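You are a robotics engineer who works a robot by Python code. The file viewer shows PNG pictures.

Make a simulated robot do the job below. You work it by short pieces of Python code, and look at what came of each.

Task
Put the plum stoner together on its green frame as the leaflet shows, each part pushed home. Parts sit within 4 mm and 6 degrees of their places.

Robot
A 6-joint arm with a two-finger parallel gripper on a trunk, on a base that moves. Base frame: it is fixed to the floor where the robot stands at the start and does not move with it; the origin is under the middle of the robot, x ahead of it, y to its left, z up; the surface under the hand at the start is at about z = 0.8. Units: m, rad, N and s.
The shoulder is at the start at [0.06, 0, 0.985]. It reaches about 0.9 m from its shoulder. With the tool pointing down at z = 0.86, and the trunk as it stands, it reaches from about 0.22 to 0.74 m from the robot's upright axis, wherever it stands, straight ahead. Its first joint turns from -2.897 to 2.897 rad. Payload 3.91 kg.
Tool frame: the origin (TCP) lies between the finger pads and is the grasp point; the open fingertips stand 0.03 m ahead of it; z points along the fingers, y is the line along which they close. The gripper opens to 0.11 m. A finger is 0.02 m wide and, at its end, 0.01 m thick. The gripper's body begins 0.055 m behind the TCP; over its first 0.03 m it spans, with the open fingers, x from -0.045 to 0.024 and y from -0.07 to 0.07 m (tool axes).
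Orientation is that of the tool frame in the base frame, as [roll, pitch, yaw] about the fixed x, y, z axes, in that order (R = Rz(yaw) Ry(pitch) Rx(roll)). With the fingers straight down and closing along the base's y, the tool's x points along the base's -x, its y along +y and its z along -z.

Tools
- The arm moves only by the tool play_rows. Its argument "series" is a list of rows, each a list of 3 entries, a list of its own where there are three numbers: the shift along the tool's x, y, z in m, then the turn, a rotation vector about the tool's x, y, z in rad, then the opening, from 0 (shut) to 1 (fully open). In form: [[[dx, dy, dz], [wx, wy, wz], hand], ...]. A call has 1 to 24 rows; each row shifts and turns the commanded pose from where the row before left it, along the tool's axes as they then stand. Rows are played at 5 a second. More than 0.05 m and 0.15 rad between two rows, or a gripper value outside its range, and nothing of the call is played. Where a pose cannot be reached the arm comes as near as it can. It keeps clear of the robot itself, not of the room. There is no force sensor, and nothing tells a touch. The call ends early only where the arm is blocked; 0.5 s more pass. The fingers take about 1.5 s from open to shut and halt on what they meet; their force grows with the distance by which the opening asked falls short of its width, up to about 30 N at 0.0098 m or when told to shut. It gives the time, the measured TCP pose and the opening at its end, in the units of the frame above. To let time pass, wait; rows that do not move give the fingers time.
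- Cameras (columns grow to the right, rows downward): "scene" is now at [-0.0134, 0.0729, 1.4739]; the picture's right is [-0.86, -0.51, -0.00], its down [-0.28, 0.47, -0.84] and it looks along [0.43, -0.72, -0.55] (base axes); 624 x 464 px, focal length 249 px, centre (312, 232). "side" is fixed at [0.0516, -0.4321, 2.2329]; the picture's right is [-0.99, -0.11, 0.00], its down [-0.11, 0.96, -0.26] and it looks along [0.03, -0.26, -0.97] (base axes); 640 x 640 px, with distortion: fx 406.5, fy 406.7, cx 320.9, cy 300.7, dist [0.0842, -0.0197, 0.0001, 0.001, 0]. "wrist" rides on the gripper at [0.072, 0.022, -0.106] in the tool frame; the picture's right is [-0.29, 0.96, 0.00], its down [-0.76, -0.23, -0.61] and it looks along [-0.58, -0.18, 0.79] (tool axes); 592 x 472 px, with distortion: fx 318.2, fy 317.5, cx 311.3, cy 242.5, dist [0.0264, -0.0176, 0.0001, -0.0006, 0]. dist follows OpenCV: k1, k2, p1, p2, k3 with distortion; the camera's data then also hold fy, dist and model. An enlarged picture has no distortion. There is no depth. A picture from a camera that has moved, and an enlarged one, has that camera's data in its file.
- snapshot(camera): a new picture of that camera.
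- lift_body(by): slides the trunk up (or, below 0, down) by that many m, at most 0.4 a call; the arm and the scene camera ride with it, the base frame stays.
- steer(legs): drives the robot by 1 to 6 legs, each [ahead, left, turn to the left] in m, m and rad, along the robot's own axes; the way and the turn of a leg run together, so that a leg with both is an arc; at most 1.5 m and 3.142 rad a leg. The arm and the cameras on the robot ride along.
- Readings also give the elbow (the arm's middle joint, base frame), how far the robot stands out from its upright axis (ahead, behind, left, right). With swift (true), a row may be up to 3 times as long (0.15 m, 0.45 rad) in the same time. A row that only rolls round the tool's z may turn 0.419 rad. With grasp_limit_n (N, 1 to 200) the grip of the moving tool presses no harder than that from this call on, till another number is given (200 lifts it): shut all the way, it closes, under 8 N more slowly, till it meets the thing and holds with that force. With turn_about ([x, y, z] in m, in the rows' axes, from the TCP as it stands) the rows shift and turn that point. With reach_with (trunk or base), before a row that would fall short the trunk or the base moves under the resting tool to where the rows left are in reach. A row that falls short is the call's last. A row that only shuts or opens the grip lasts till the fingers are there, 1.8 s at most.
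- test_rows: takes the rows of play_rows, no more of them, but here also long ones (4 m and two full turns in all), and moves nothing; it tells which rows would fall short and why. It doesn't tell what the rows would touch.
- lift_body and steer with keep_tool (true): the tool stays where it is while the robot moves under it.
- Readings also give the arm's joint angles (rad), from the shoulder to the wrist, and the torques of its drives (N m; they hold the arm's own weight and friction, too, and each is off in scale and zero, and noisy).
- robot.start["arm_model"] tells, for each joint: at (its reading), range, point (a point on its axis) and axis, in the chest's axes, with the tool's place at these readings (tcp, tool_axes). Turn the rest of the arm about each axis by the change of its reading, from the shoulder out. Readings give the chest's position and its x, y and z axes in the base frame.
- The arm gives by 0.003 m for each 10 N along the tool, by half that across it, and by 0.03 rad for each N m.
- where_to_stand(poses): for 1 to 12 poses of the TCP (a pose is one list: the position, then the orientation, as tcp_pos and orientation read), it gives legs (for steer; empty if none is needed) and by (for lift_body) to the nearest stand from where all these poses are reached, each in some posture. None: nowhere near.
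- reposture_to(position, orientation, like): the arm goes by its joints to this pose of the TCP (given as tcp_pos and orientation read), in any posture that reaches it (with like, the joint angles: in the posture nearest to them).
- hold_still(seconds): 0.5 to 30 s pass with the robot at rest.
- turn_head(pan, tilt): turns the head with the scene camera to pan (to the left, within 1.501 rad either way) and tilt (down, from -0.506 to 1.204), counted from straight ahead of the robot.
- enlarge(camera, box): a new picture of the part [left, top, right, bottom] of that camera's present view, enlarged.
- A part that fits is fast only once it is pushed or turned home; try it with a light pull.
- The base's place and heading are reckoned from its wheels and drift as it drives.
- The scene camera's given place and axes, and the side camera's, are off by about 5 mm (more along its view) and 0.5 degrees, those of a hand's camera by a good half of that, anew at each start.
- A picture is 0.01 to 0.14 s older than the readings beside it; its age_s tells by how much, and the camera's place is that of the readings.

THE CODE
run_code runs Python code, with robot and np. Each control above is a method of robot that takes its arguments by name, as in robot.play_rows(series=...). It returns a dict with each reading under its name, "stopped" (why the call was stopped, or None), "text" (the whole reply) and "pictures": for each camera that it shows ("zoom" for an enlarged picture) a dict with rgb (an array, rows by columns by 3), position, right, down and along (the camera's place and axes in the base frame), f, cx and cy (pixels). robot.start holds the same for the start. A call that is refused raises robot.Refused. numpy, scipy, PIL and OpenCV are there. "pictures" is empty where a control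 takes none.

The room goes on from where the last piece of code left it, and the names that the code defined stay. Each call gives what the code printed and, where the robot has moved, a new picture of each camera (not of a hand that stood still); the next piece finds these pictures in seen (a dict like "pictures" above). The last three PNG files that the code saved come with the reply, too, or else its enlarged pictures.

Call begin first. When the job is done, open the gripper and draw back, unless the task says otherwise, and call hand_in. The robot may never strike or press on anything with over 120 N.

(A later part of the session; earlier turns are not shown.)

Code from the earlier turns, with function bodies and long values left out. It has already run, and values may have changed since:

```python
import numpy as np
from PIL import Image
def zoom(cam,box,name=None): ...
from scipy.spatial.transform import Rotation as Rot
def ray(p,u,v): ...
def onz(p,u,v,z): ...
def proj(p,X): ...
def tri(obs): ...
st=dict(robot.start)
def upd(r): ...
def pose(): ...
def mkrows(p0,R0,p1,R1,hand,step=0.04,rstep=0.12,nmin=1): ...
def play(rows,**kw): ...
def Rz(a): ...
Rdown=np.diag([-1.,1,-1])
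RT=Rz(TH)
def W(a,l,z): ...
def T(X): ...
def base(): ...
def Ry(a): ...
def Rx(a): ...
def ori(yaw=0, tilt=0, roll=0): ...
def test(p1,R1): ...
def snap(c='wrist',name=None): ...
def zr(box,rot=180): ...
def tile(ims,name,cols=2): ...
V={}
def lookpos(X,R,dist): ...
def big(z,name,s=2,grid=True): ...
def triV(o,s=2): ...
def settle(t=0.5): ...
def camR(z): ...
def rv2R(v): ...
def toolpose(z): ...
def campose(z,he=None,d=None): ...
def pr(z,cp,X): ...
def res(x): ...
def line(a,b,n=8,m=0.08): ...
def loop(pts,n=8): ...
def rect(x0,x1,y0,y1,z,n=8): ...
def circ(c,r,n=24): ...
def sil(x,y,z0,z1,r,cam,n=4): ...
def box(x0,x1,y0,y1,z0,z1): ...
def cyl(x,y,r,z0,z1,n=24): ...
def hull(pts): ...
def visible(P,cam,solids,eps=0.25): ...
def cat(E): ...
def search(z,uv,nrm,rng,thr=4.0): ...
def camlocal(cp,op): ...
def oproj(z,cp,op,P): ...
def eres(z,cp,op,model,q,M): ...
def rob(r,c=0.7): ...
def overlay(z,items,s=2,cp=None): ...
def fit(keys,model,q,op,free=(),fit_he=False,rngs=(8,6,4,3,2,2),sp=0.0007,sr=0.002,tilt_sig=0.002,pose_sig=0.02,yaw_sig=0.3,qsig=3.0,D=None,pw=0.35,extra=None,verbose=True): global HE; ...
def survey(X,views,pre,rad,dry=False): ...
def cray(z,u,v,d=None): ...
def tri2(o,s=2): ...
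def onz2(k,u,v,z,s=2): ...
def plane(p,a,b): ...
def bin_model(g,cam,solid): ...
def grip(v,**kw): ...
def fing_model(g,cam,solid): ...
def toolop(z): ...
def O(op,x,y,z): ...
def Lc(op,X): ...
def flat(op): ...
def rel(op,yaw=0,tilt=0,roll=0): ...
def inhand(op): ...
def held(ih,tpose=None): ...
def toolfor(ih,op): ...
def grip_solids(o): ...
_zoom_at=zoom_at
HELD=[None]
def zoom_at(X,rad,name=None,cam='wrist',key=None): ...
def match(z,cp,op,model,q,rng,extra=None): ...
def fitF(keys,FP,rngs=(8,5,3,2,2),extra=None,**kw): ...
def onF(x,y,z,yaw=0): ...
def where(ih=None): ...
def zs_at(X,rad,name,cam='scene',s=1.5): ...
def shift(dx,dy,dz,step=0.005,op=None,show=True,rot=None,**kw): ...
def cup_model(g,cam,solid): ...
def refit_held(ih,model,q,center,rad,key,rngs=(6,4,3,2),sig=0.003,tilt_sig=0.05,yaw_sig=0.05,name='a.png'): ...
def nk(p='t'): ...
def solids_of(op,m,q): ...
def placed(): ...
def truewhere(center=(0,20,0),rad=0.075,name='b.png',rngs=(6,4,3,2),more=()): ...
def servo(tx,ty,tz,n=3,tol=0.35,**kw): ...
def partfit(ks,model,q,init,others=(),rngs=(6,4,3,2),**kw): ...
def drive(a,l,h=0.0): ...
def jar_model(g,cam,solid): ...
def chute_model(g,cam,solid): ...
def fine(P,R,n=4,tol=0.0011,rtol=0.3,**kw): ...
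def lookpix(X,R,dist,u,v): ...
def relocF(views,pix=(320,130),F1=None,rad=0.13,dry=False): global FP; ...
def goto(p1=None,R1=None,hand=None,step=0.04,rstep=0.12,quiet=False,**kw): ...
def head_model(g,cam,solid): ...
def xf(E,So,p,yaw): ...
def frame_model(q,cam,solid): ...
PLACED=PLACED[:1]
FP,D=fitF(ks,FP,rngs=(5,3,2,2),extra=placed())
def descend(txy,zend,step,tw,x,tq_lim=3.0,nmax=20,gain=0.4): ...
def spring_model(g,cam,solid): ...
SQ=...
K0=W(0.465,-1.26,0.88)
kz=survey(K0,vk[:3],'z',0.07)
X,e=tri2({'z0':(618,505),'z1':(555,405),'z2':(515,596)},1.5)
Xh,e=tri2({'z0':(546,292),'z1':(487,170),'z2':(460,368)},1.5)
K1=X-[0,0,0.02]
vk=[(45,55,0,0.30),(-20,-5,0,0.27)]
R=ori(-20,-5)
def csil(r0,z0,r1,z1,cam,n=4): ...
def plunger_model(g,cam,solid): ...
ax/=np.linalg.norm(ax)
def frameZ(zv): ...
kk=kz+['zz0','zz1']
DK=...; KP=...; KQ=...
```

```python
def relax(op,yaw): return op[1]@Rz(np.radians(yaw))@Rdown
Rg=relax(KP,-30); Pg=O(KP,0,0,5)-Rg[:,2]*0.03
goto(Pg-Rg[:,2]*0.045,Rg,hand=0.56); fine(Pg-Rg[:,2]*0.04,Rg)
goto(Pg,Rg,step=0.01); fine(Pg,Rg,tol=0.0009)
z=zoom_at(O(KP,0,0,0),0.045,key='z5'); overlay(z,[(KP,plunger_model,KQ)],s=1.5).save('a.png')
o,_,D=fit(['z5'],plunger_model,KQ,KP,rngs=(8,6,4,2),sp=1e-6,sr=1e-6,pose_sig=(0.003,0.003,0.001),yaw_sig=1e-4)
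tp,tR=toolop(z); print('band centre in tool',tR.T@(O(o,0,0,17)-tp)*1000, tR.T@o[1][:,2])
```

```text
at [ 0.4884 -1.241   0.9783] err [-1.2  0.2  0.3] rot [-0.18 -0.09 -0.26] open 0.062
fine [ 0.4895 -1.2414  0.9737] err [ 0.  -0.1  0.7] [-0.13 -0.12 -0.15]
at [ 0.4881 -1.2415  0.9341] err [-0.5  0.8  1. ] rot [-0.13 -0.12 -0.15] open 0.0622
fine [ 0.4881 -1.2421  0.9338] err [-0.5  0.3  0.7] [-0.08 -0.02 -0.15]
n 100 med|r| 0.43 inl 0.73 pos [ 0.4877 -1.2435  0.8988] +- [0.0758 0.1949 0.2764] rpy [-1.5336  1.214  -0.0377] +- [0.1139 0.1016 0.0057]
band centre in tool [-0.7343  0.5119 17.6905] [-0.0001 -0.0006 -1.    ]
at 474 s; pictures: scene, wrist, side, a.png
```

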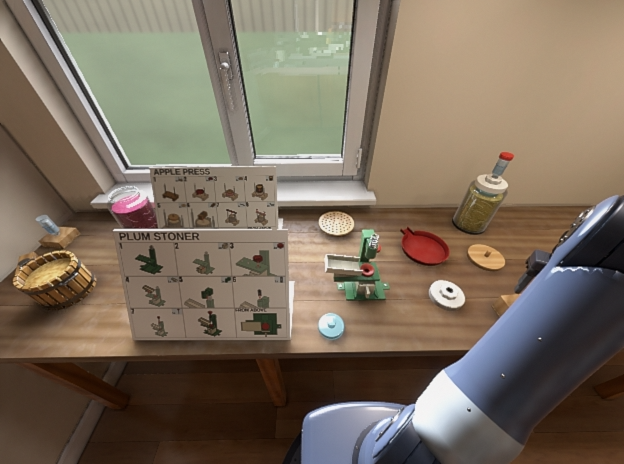

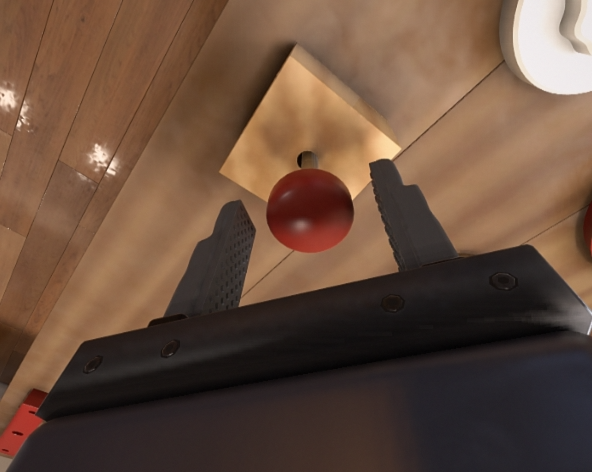

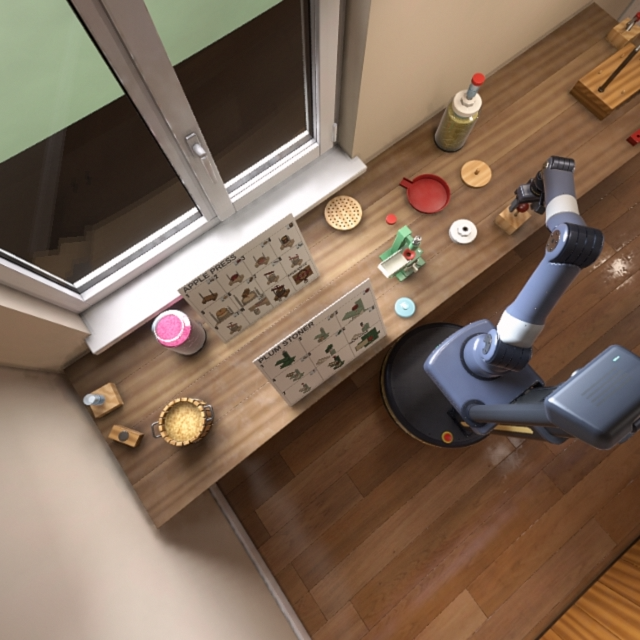

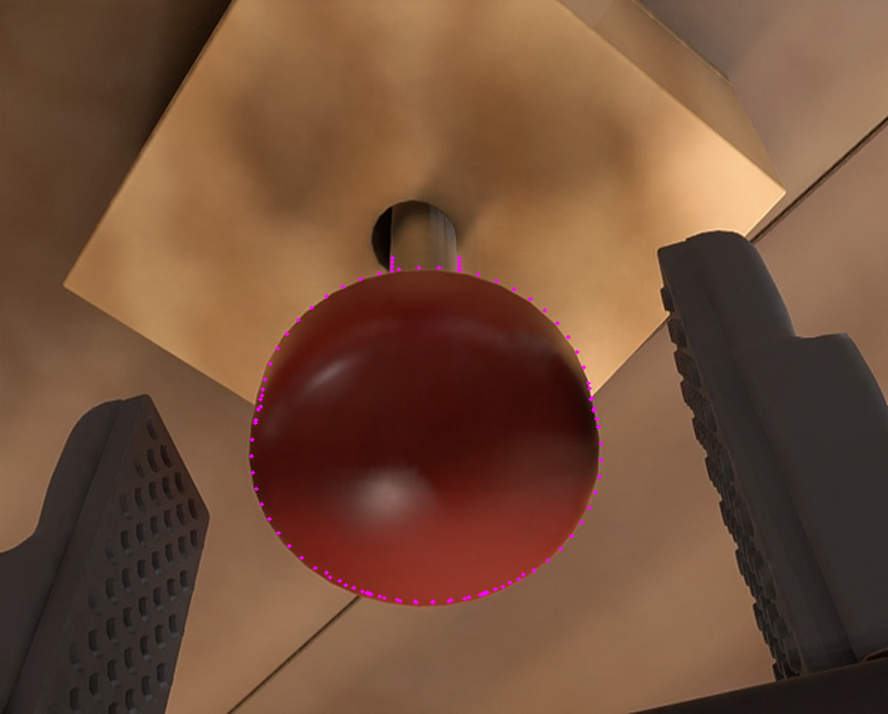

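```python
IH=(tR.T@(o[0]-tp),tR.T@o[1]); IH=(IH[0]*[1,0,1],IH[1])
grip(0.42); grip(0.0); settle(); print(st['joint torques'])
HELD[0]=(IH,plunger_model,KQ)
p,R=pose(); up=KP[1][:,2]*[0.6,0.6,1]
goto(p+up*0.02,R,step=0.005); print(st['joint torques'])
goto(p+up*0.085,R,step=0.01); settle()
z=zoom_at(O(held(IH),0,0,-25),0.05,key='z6'); overlay(z,[(held(IH,toolop(z)),plunger_model,dict(KQ,Lv=85))],s=2).save('a.png')
zs_at(O(held(IH),0,0,-40),0.12,'c.png');
```

```text
opening 0.0462
opening 0.0385
[0.73, -18.3, -0.06, -6.34, -0.05, -0.17, 0.0]
at [ 0.4891 -1.2424  0.9532] err [ 0.5  0.9 -0.2] rot [-0.16 -0.17  0.06] open 0.0385
[0.36, -17.94, -0.65, -6.4, -0.12, 0.03, 0.03]
at [ 0.4894 -1.2433  1.0182] err [-0.  -1.1 -0.2] rot [-0.16 -0.17  0.06] open 0.0385
at 480 s; pictures: scene, wrist, side, a.png, c.png
```

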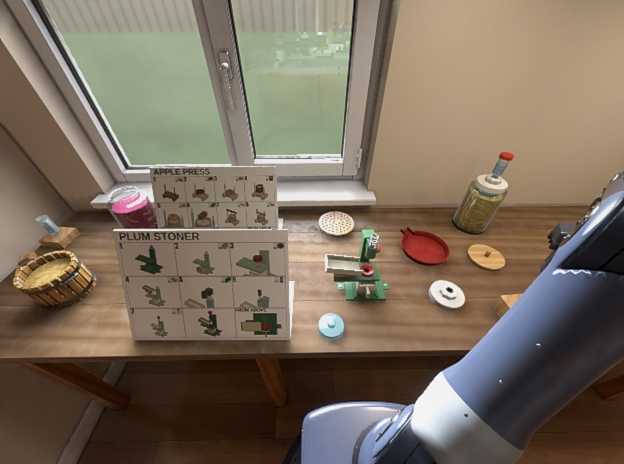

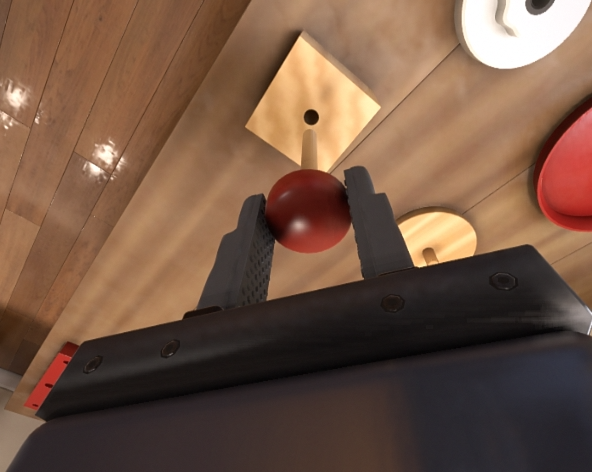

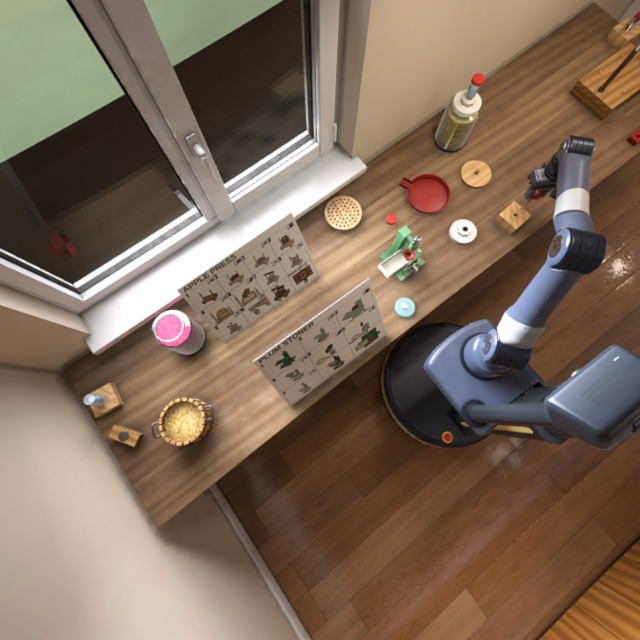

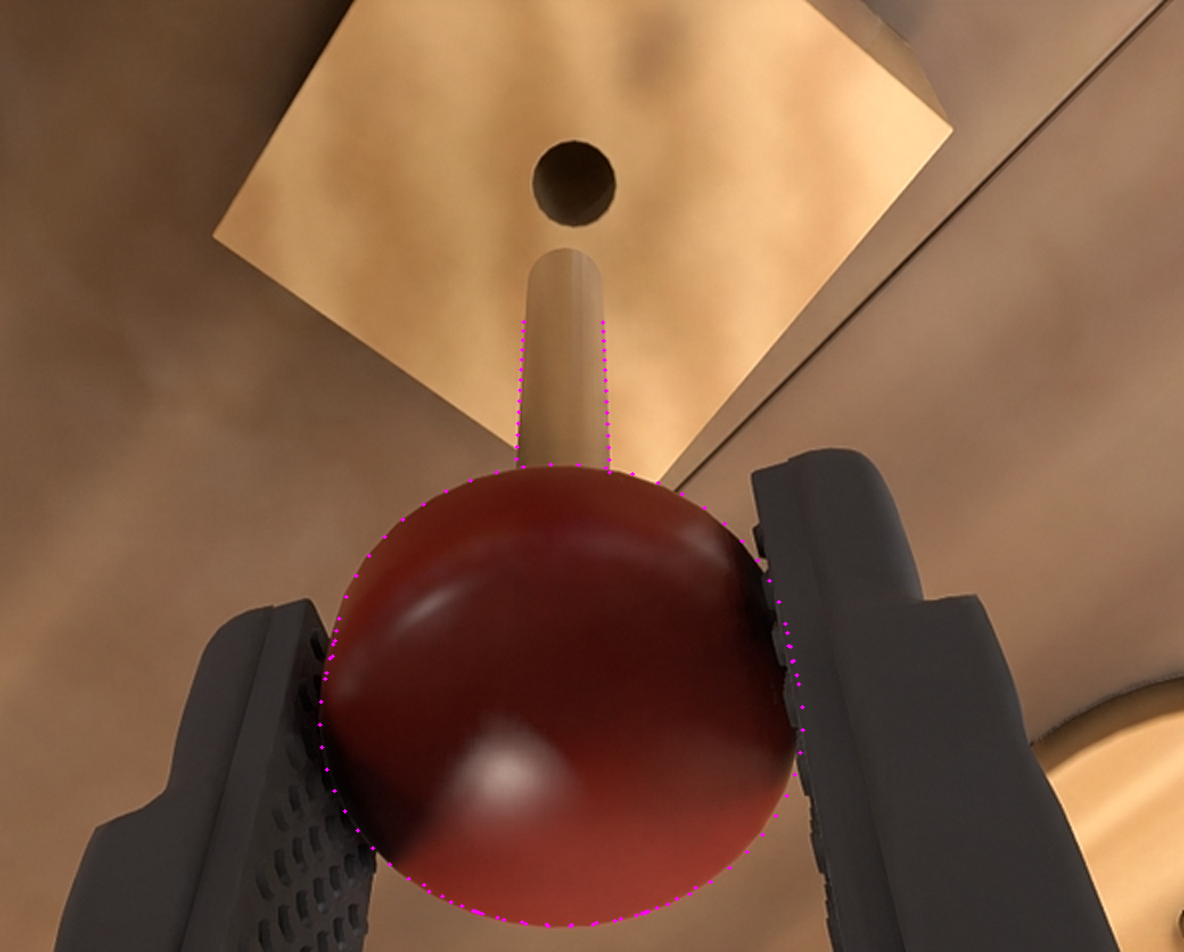

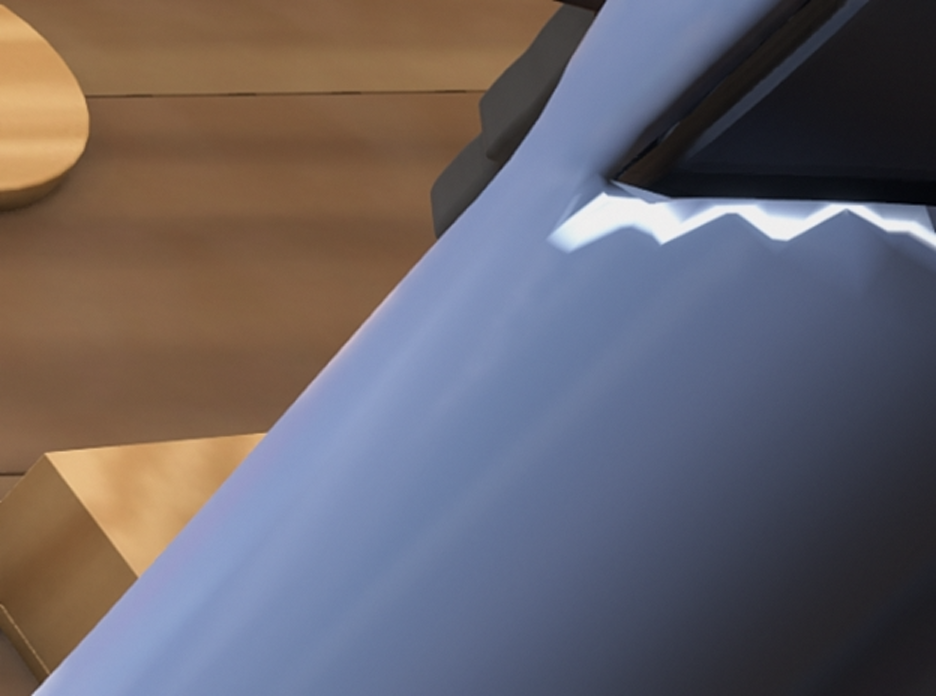

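```python
p,R=pose(); goto(W(0.49,-1.20,1.20),ori(-30,0)); goto(W(0.52,-0.84,1.23),ori(0,0))
PK=W(0.52,-0.82,1.23); ims=[]
for yw in(100,10,-80):
    goto(PK,ori(yw,0)); fine(PK,ori(yw,0))
    z=_zoom_at(O(held(IH),0,0,-35),0.075,None,'scene'); V['ps%d'%yw]=z
    ims.append(Image.fromarray(z['rgb']).resize((936,696),Image.BICUBIC))
for i,im in enumerate(ims): im.save('v%d.png'%i)
```

```text
at [ 0.4917 -1.2005  1.2022] err [ 1.7 -0.5  2.2] rot [0.12 0.13 0.23] open 0.0385
at [ 0.5205 -0.8382  1.2292] err [ 0.5  1.8 -0.8] rot [ 0.26 -0.   -0.44] open 0.0385
at [ 0.5192 -0.8207  1.2292] err [-0.8 -0.7 -0.8] rot [-0.34 -0.03  0.36] open 0.0385
fine [ 0.5206 -0.8199  1.2311] err [0.6 0.1 1.1] [ 0.06 -0.32  0.07]
at [ 0.5219 -0.8212  1.2294] err [ 1.9 -1.2 -0.6] rot [ 0.    0.18 -0.01] open 0.0385
fine [ 0.521  -0.8204  1.2299] err [ 1.  -0.4 -0.1] [ 0.19 -0.2   0.16]
at [ 0.5186 -0.8192  1.2292] err [-1.4  0.8 -0.8] rot [-0.03  0.15 -0.02] open 0.0385
fine [ 0.5202 -0.8206  1.2304] err [ 0.2 -0.6  0.4] [-0.13  0.42 -0.25]
at 507 s; pictures: scene, wrist, side, v0.png, v1.png, v2.png
```

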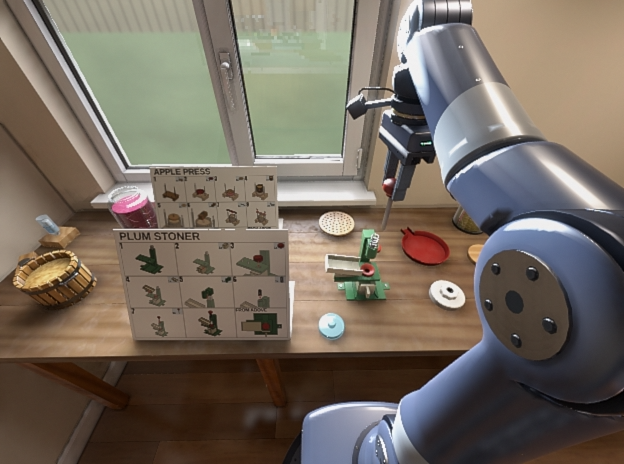

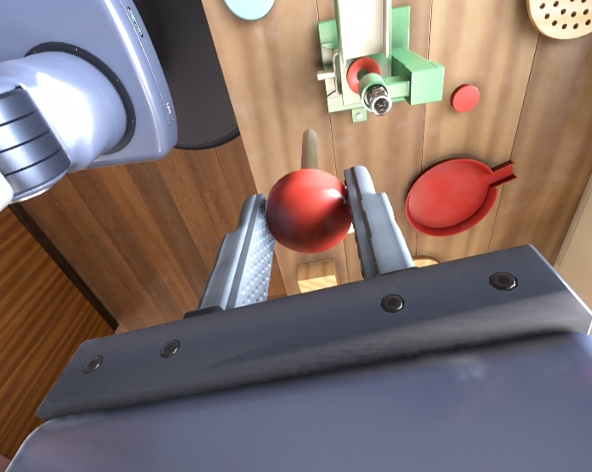

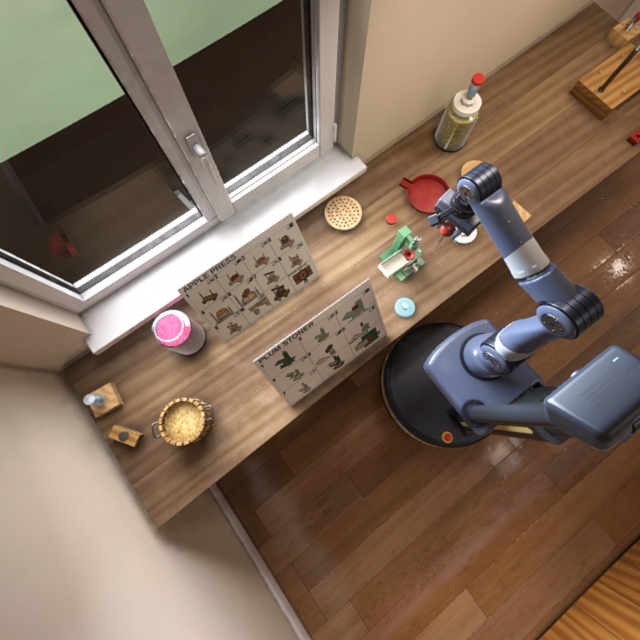

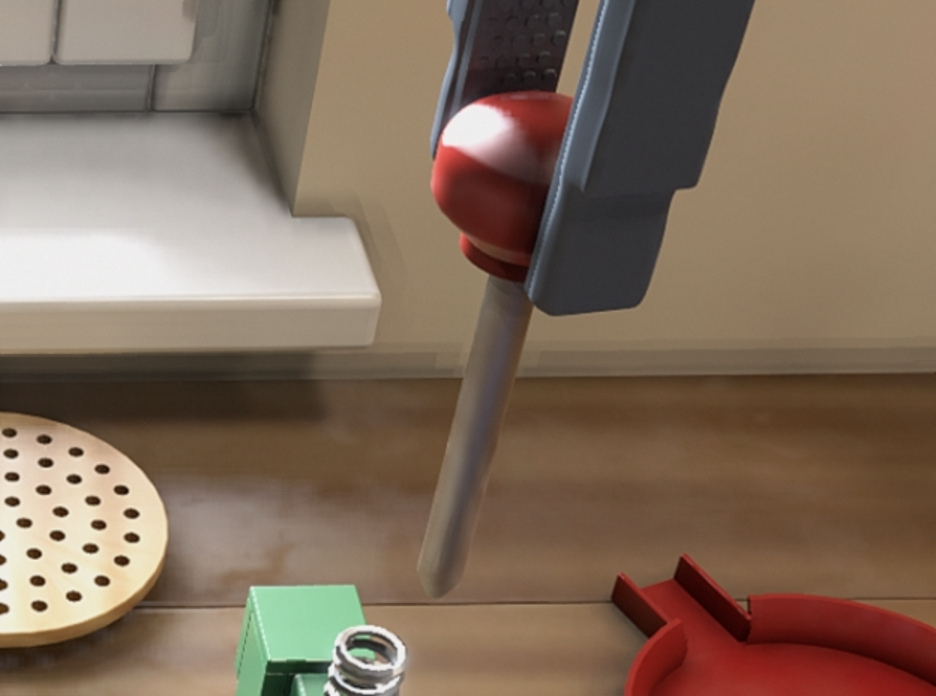

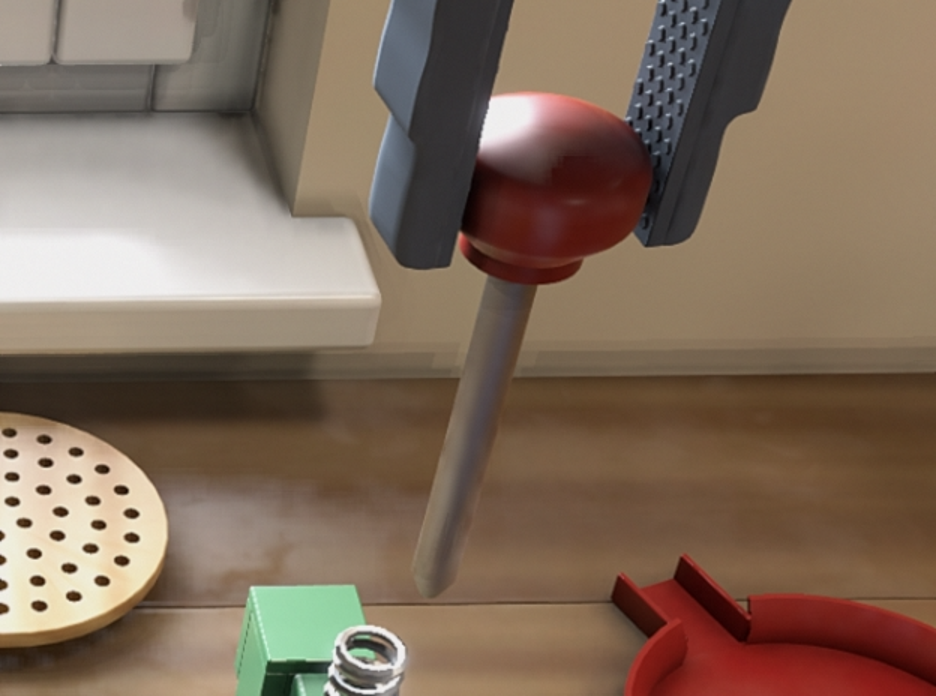

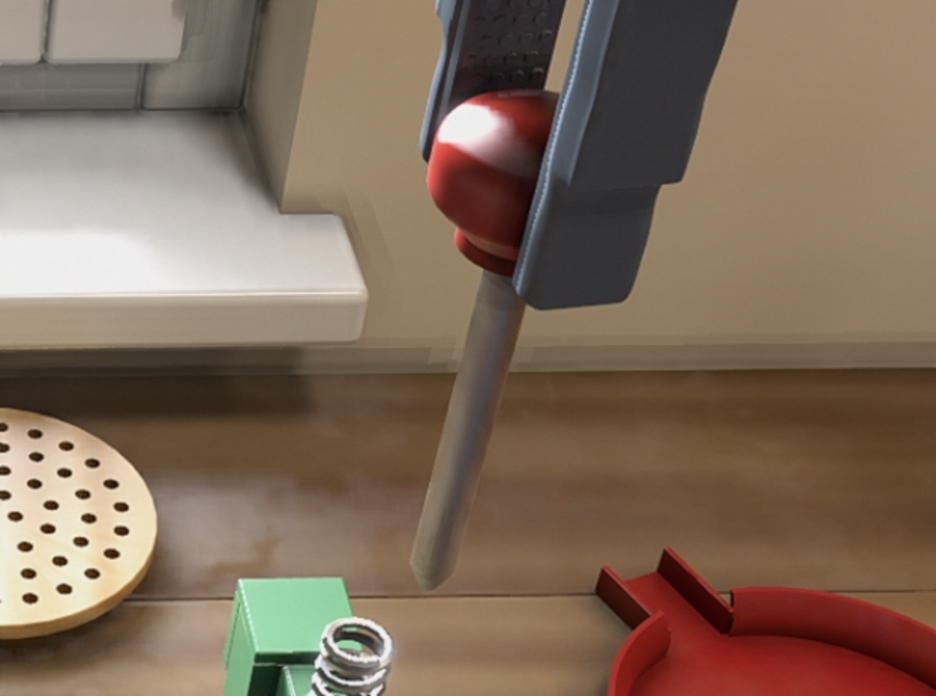

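```python
for yw,tipuv in((100,(437,598)),(10,(432,598)),(-80,(430,590))):
    z=V['ps%d'%yw]; cp=(np.array(z['position']),camR(z)); op=held(IH,(z['tp'],z['tR']))
    # rod centre line in the picture from the picked tip and the collar
    zs_=np.linspace(-15,-80,14); uv=oproj(z,cp,op,np.stack([0*zs_,0*zs_,zs_],1))
    t=uv[-1]-uv[0]; sc_=np.linalg.norm(t)/65; t/=np.linalg.norm(t); n=np.array([t[1],-t[0]])
    tip=np.array(tipuv)/1.5; off0=(tip-uv[-1])@n
    dist=np.linalg.norm(O(op,0,0,-50)-cp[0]); ppm=z['f']/((O(op,0,0,-50)-cp[0])@cp[1][:,2])/1000
    N=np.tile(n,(len(uv),1)); mL,okL=search(z,uv+N*(off0-5*ppm),N,5,thr=1); mR,okR=search(z,uv+N*(off0+5*ppm),N,5,thr=1)
    c=((mL+mR)/2-uv)@n/ppm; wd=((mR-mL)@n)/ppm; good=np.abs(wd-np.median(wd))<0.5
    k=np.polyfit(zs_[good],c[good],1)
    print(yw,'lateral at -15,-80: %.2f %.2f'%(np.polyval(k,-15),np.polyval(k,-80)),'slope deg %.2f'%np.degrees(k[0]),'width %.2f'%np.median(wd),good.sum(),'tip z',-80-((tip-uv[-1])@t)/sc_)
IH=refit_held(IH,plunger_model,dict(KQ,Lv=95),(0,0,-25),0.05,'z7',sig=(0.0007,0.0007,0.0005),tilt_sig=0.004,yaw_sig=1e-4)
print(IH[1])
```

```text
100 lateral at -15,-80: 4.13 4.36 slope deg -0.21 width 10.36 12 tip z -99.39140102453669
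10 lateral at -15,-80: 3.34 2.87 slope deg 0.41 width 10.20 12 tip z -99.53183936020204
-80 lateral at -15,-80: 3.35 2.93 slope deg 0.37 width 10.14 11 tip z -97.8583543831049
n 105 med|r| 0.28 inl 0.89 pos [ 0.5206 -0.8213  1.1957] +- [0.166  0.1168 0.2514] rpy [ -0.2289   0.0685 -50.0394] +- [0.1471 0.182  0.0057]
in hand [-0.7224 -0.064  34.5084] was [-0.7328  0.     34.6905] turn (part axes) [ 0.1043 -0.129  -0.0004]
[[-0.8646  0.5025  0.0009]
 [ 0.5025  0.8646 -0.0033]
 [-0.0025 -0.0023 -1.    ]]
at 507 s; pictures: a.png
```

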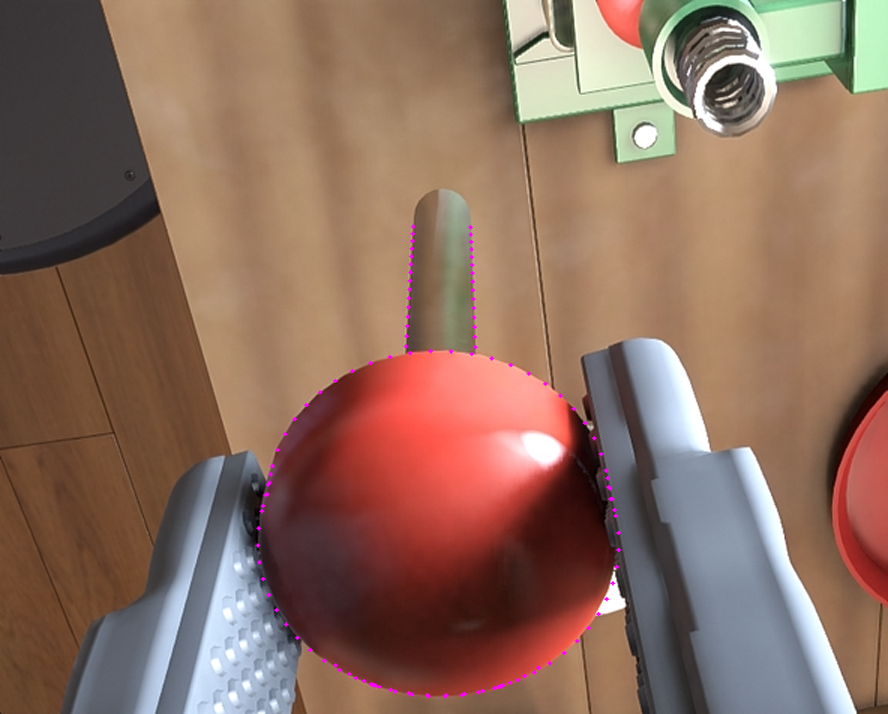

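```python
z=V['z7']; op=held(IH,toolop(z)); cp=campose(z)
for L in(84,86,88,90,92): 
    P,_=circ((0,0,-L),4.96,60); print(L,oproj(z,cp,op,P)[:,1].min()*1.5)
KQ['Lv']=92; KQ['L']=93
IH=(IH[0]+[0.0003,0,0],IH[1]); HELD[0]=(IH,plunger_model,KQ)
PLACED=[PLACED[0],((0,0,105.8),0,spring_model,SQ)]
goto(W(0.55,-0.83,1.21),ori(0,0))
P,R=toolfor(IH,onF(0,0,256,30)); goto(P,R,step=0.02); fine(P,R); where()
tw=dict(center=(10,10,70),rad=0.10)
x,e=truewhere(more=[(onF(0,0,105.8),spring_model,SQ)],**tw)
zs_at(O(FP,0,0,150),0.06,'c.png');
```

```text
84 193.73188822177798
86 189.94614857038917
88 186.21317432849992
90 182.53186996919095
92 178.9011700845229
at [ 0.551  -0.8299  1.2113] err [1.  0.1 1.3] rot [-0.26 -0.17  0.19] open 0.0385
at [ 0.5867 -0.8308  1.1679] err [-0.1  0.8 -0.4] rot [ 0.22 -0.05  0.22] open 0.0385
fine [ 0.5871 -0.8327  1.1687] err [ 0.4 -1.2  0.4] [-0.25 -0.    0.05]
part in frame [  0.33  -1.32 256.42] [-0.21  0.13 30.05]
seen: part in frame [ -0.1   -0.49 255.92] [-0.21  0.21 30.1 ]  corr [-0.19  0.17 -0.34]
at 516 s; pictures: scene, wrist, side, b.png, c.png
```

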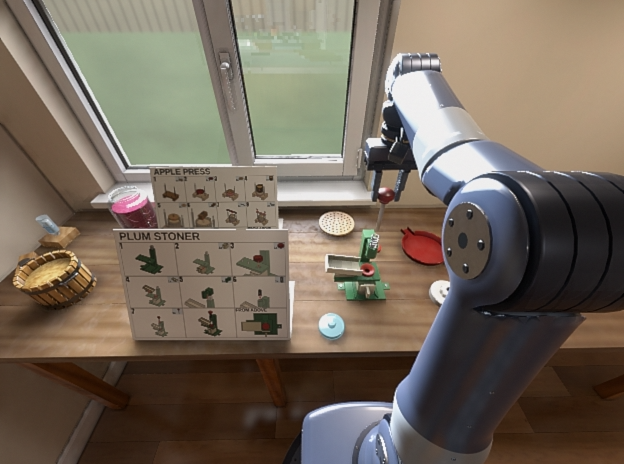

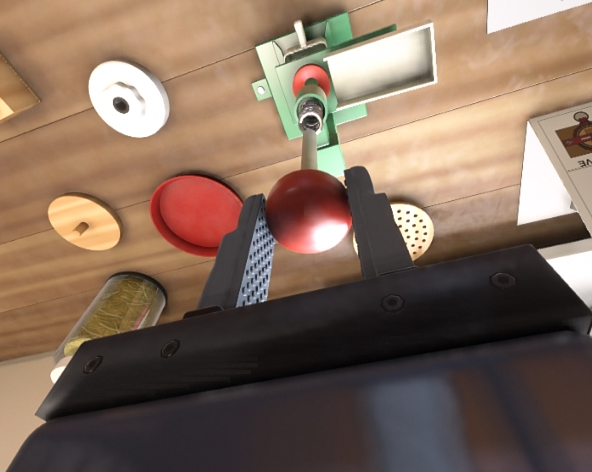

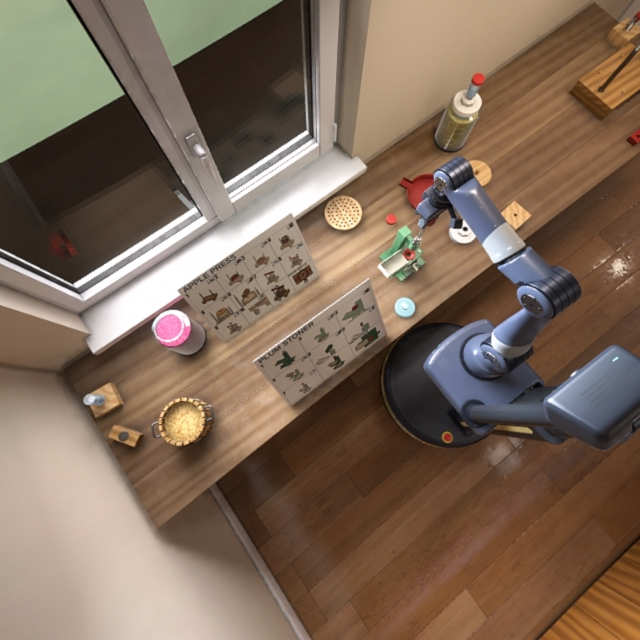

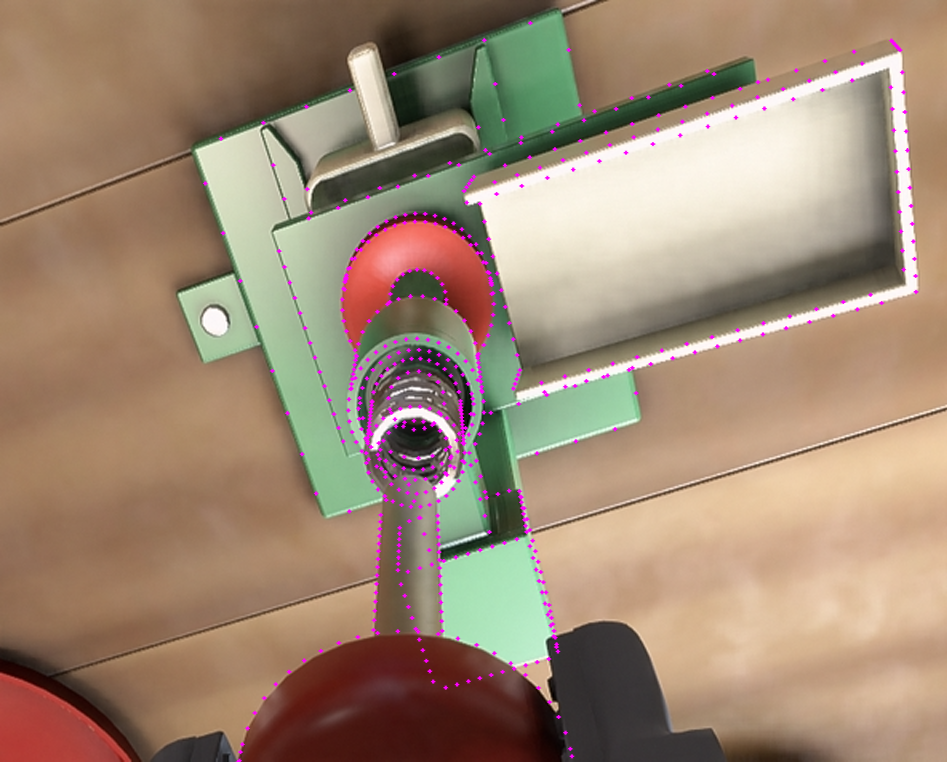

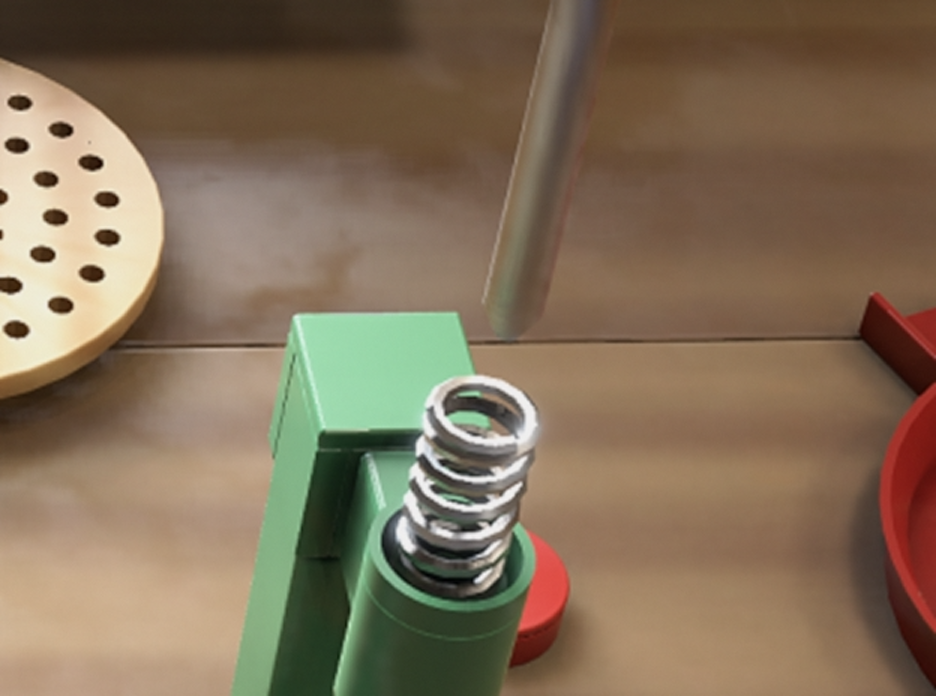

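```python
def tipof(x,e,L=90): return x+Rot.from_euler('xyz',e,degrees=True).apply([0,0,-L])
def descend2(zend,step,x,e,tq_lim=2.0,nmax=25,gain=0.45):
    tq0=st['joint torques'][1]
    for i in range(nmax):
        d=-tipof(x,e,60)[:2]; d=np.where(np.abs(d)>0.45,gain*d,0)
        dz=-min(step,max(1.0,x[2]-zend))
        shift(d[0],d[1],dz,show=False,step=0.003); x,e=truewhere(more=[(onF(0,0,105.8),spring_model,SQ)],**tw); print('      tip',tipof(x,e).round(2),'tq',st['joint torques'])
        if st['joint torques'][1]>tq0+tq_lim: print('resistance'); break
        if x[2]<zend+0.5: break
    return x,e
x,e=descend2(230,5,x,e)
zs_at(O(FP,0,0,150),0.06,'c.png');
```

```text
seen: part in frame [  0.37  -0.7  250.15] [-0.15  0.19 30.11]  corr [ 0.16 -0.22  0.85]
      tip [  0.22  -1.06 160.15] tq [0.85, -12.78, 0.09, -7.41, -0.02, 0.08, 0.01]
seen: part in frame [ -0.32  -0.62 246.72] [-0.18  0.19 30.1 ]  corr [-0.62 -0.1  -0.29]
      tip [ -0.44  -1.02 156.72] tq [0.88, -12.3, -0.43, -6.44, -0.15, 0.03, 0.02]
seen: part in frame [  0.02   0.25 241.43] [-0.16  0.17 30.1 ]  corr [-1.21 -0.75 -0.09]
      tip [ -0.08  -0.11 151.43] tq [0.4, -11.61, 0.11, -6.92, -0.12, 0.04, 0.01]
seen: part in frame [ -0.69  -0.62 237.29] [-0.18  0.16 30.14]  corr [-0.02  0.1   0.33]
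      tip [ -0.77  -0.99 147.29] tq [1.34, -12.65, -0.03, -7.06, -0.03, 0.0, -0.06]
seen: part in frame [ -0.6    0.03 232.39] [-0.19  0.16 30.09]  corr [-0.46 -0.06 -0.09]
      tip [ -0.67  -0.35 142.39] tq [0.39, -11.44, -0.35, -6.71, -0.19, 0.01, 0.0]
seen: part in frame [ -0.56   0.87 229.34] [-0.2   0.19 30.08]  corr [-0.51 -0.08  0.23]
      tip [ -0.66   0.45 139.34] tq [1.01, -12.63, -0.21, -7.16, -0.06, -0.03, -0.04]
at 520 s; pictures: scene, wrist, side, b.png, c.png
```

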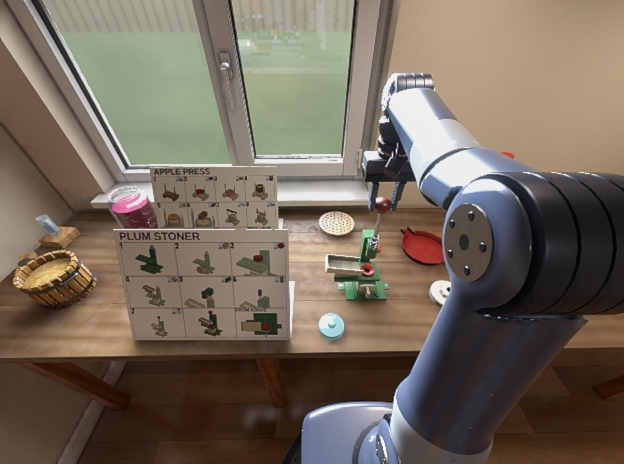

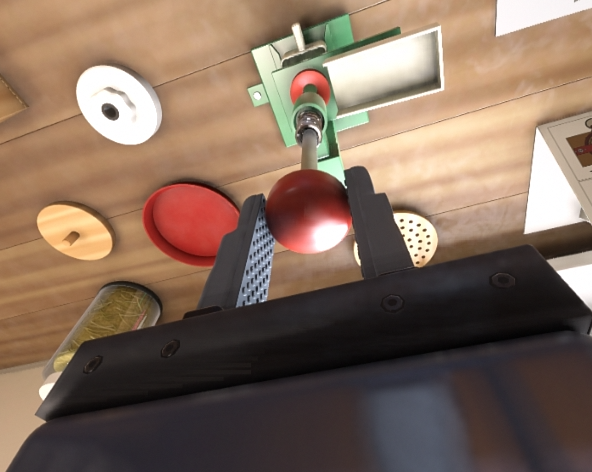

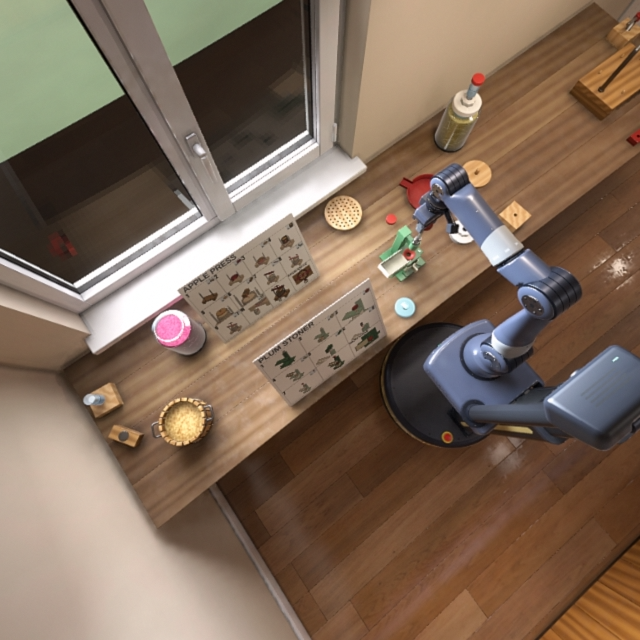

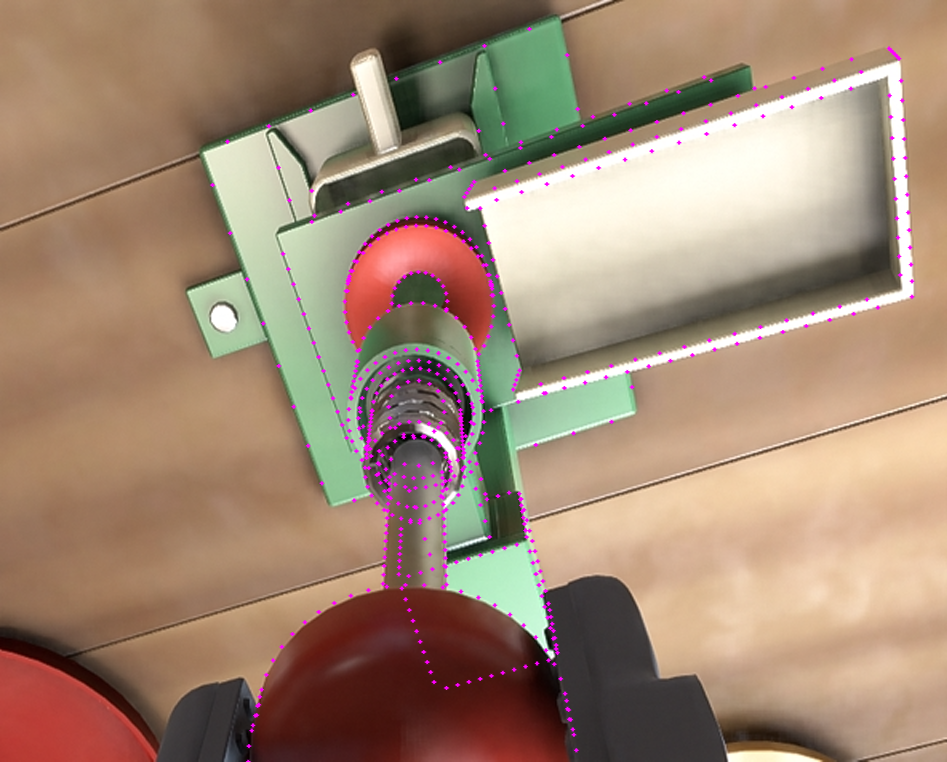

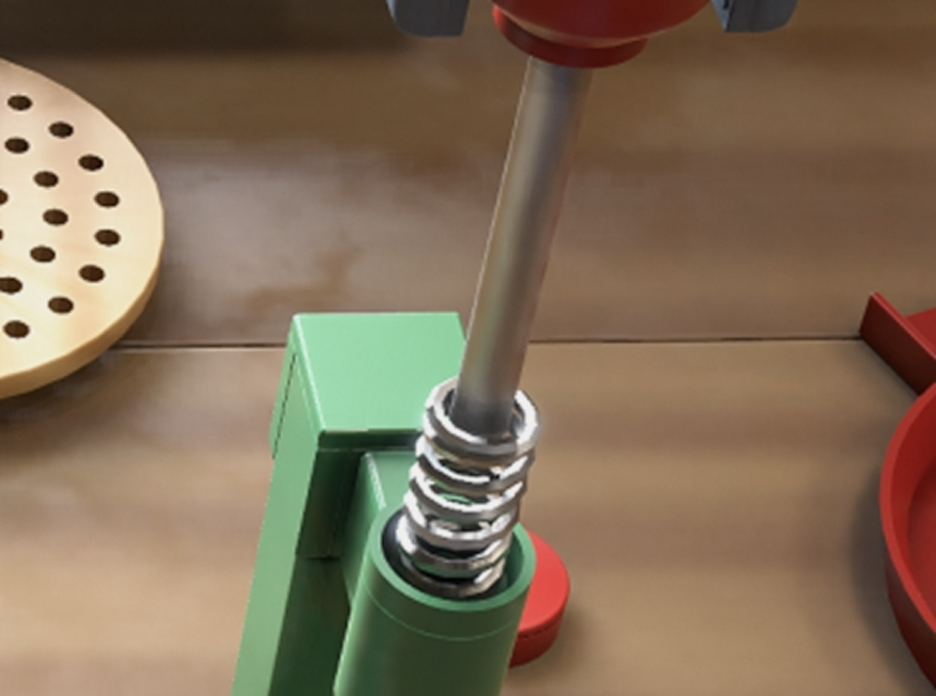

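```python
x,e=descend2(202,7,x,e)
x,e=descend2(180,3.5,x,e)
zs_at(O(FP,0,0,130),0.08,'c.png');
```

```text
seen: part in frame [  0.63   0.23 222.48] [-0.18  0.16 30.09]  corr [ 0.04 -0.26  0.34]
      tip [  0.55  -0.14 132.48] tq [0.58, -12.65, -0.26, -6.67, -0.04, 0.01, -0.06]
seen: part in frame [  0.98   0.62 215.95] [-0.21  0.19 30.05]  corr [-0.16 -0.1  -0.16]
      tip [  0.89   0.18 125.95] tq [0.66, -12.33, 0.32, -6.75, -0.08, -0.07, -0.03]
seen: part in frame [  0.1   -0.42 208.74] [-0.17  0.15 30.14]  corr [-0.88 -0.13 -0.25]
      tip [  0.03  -0.78 118.74] tq [1.18, -12.47, -0.73, -7.37, 0.04, 0.0, -0.01]
seen: part in frame [ -0.05   0.29 201.5 ] [-0.16  0.12 30.03]  corr [-0.25 -0.52  0.58]
      tip [ -0.09  -0.03 111.5 ] tq [0.81, -12.55, -0.17, -6.69, -0.04, 0.09, 0.02]
seen: part in frame [  0.08   0.5  199.1 ] [-0.19  0.17 30.1 ]  corr [-0.68 -0.07  0.38]
      tip [  0.     0.11 109.1 ] tq [1.24, -12.02, -0.48, -6.57, -0.09, 0.05, -0.12]
seen: part in frame [  0.31   0.01 195.52] [-0.22  0.19 30.08]  corr [-0.61 -0.29  0.09]
      tip [  0.24  -0.43 105.52] tq [0.55, -12.69, -0.23, -6.54, -0.11, -0.13, -0.03]
seen: part in frame [  0.53   0.14 192.48] [-0.13  0.2  30.07]  corr [-0.33 -0.56  0.08]
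      tip [  0.37  -0.19 102.48] tq [1.63, -11.79, -0.59, -7.09, -0.02, 0.06, -0.07]
seen: part in frame [  0.48   0.08 188.73] [-0.17  0.16 30.15]  corr [ 0.03 -0.21 -0.06]
      tip [ 0.39 -0.28 98.73] tq [1.4, -11.68, 0.09, -7.77, -0.07, 0.09, -0.07]
seen: part in frame [ -0.02  -0.05 185.8 ] [-0.18  0.22 30.07]  corr [-1.34 -0.34  0.65]
      tip [-0.17 -0.46 95.8 ] tq [0.54, -13.03, -0.19, -6.58, -0.02, -0.03, 0.05]
seen: part in frame [ -0.08  -0.19 182.66] [-0.2   0.1  30.08]  corr [-0.02 -0.53 -0.15]
      tip [-0.06 -0.55 92.66] tq [0.69, -11.56, -0.26, -6.92, -0.16, -0.02, 0.03]
seen: part in frame [  0.59  -0.13 178.7 ] [-0.12  0.2  30.13]  corr [-0.5   0.05  0.09]
      tip [ 0.41 -0.45 88.7 ] tq [1.5, -11.62, -0.47, -7.05, -0.08, 0.06, -0.14]
at 528 s; pictures: scene, wrist, side, b.png, c.png
```

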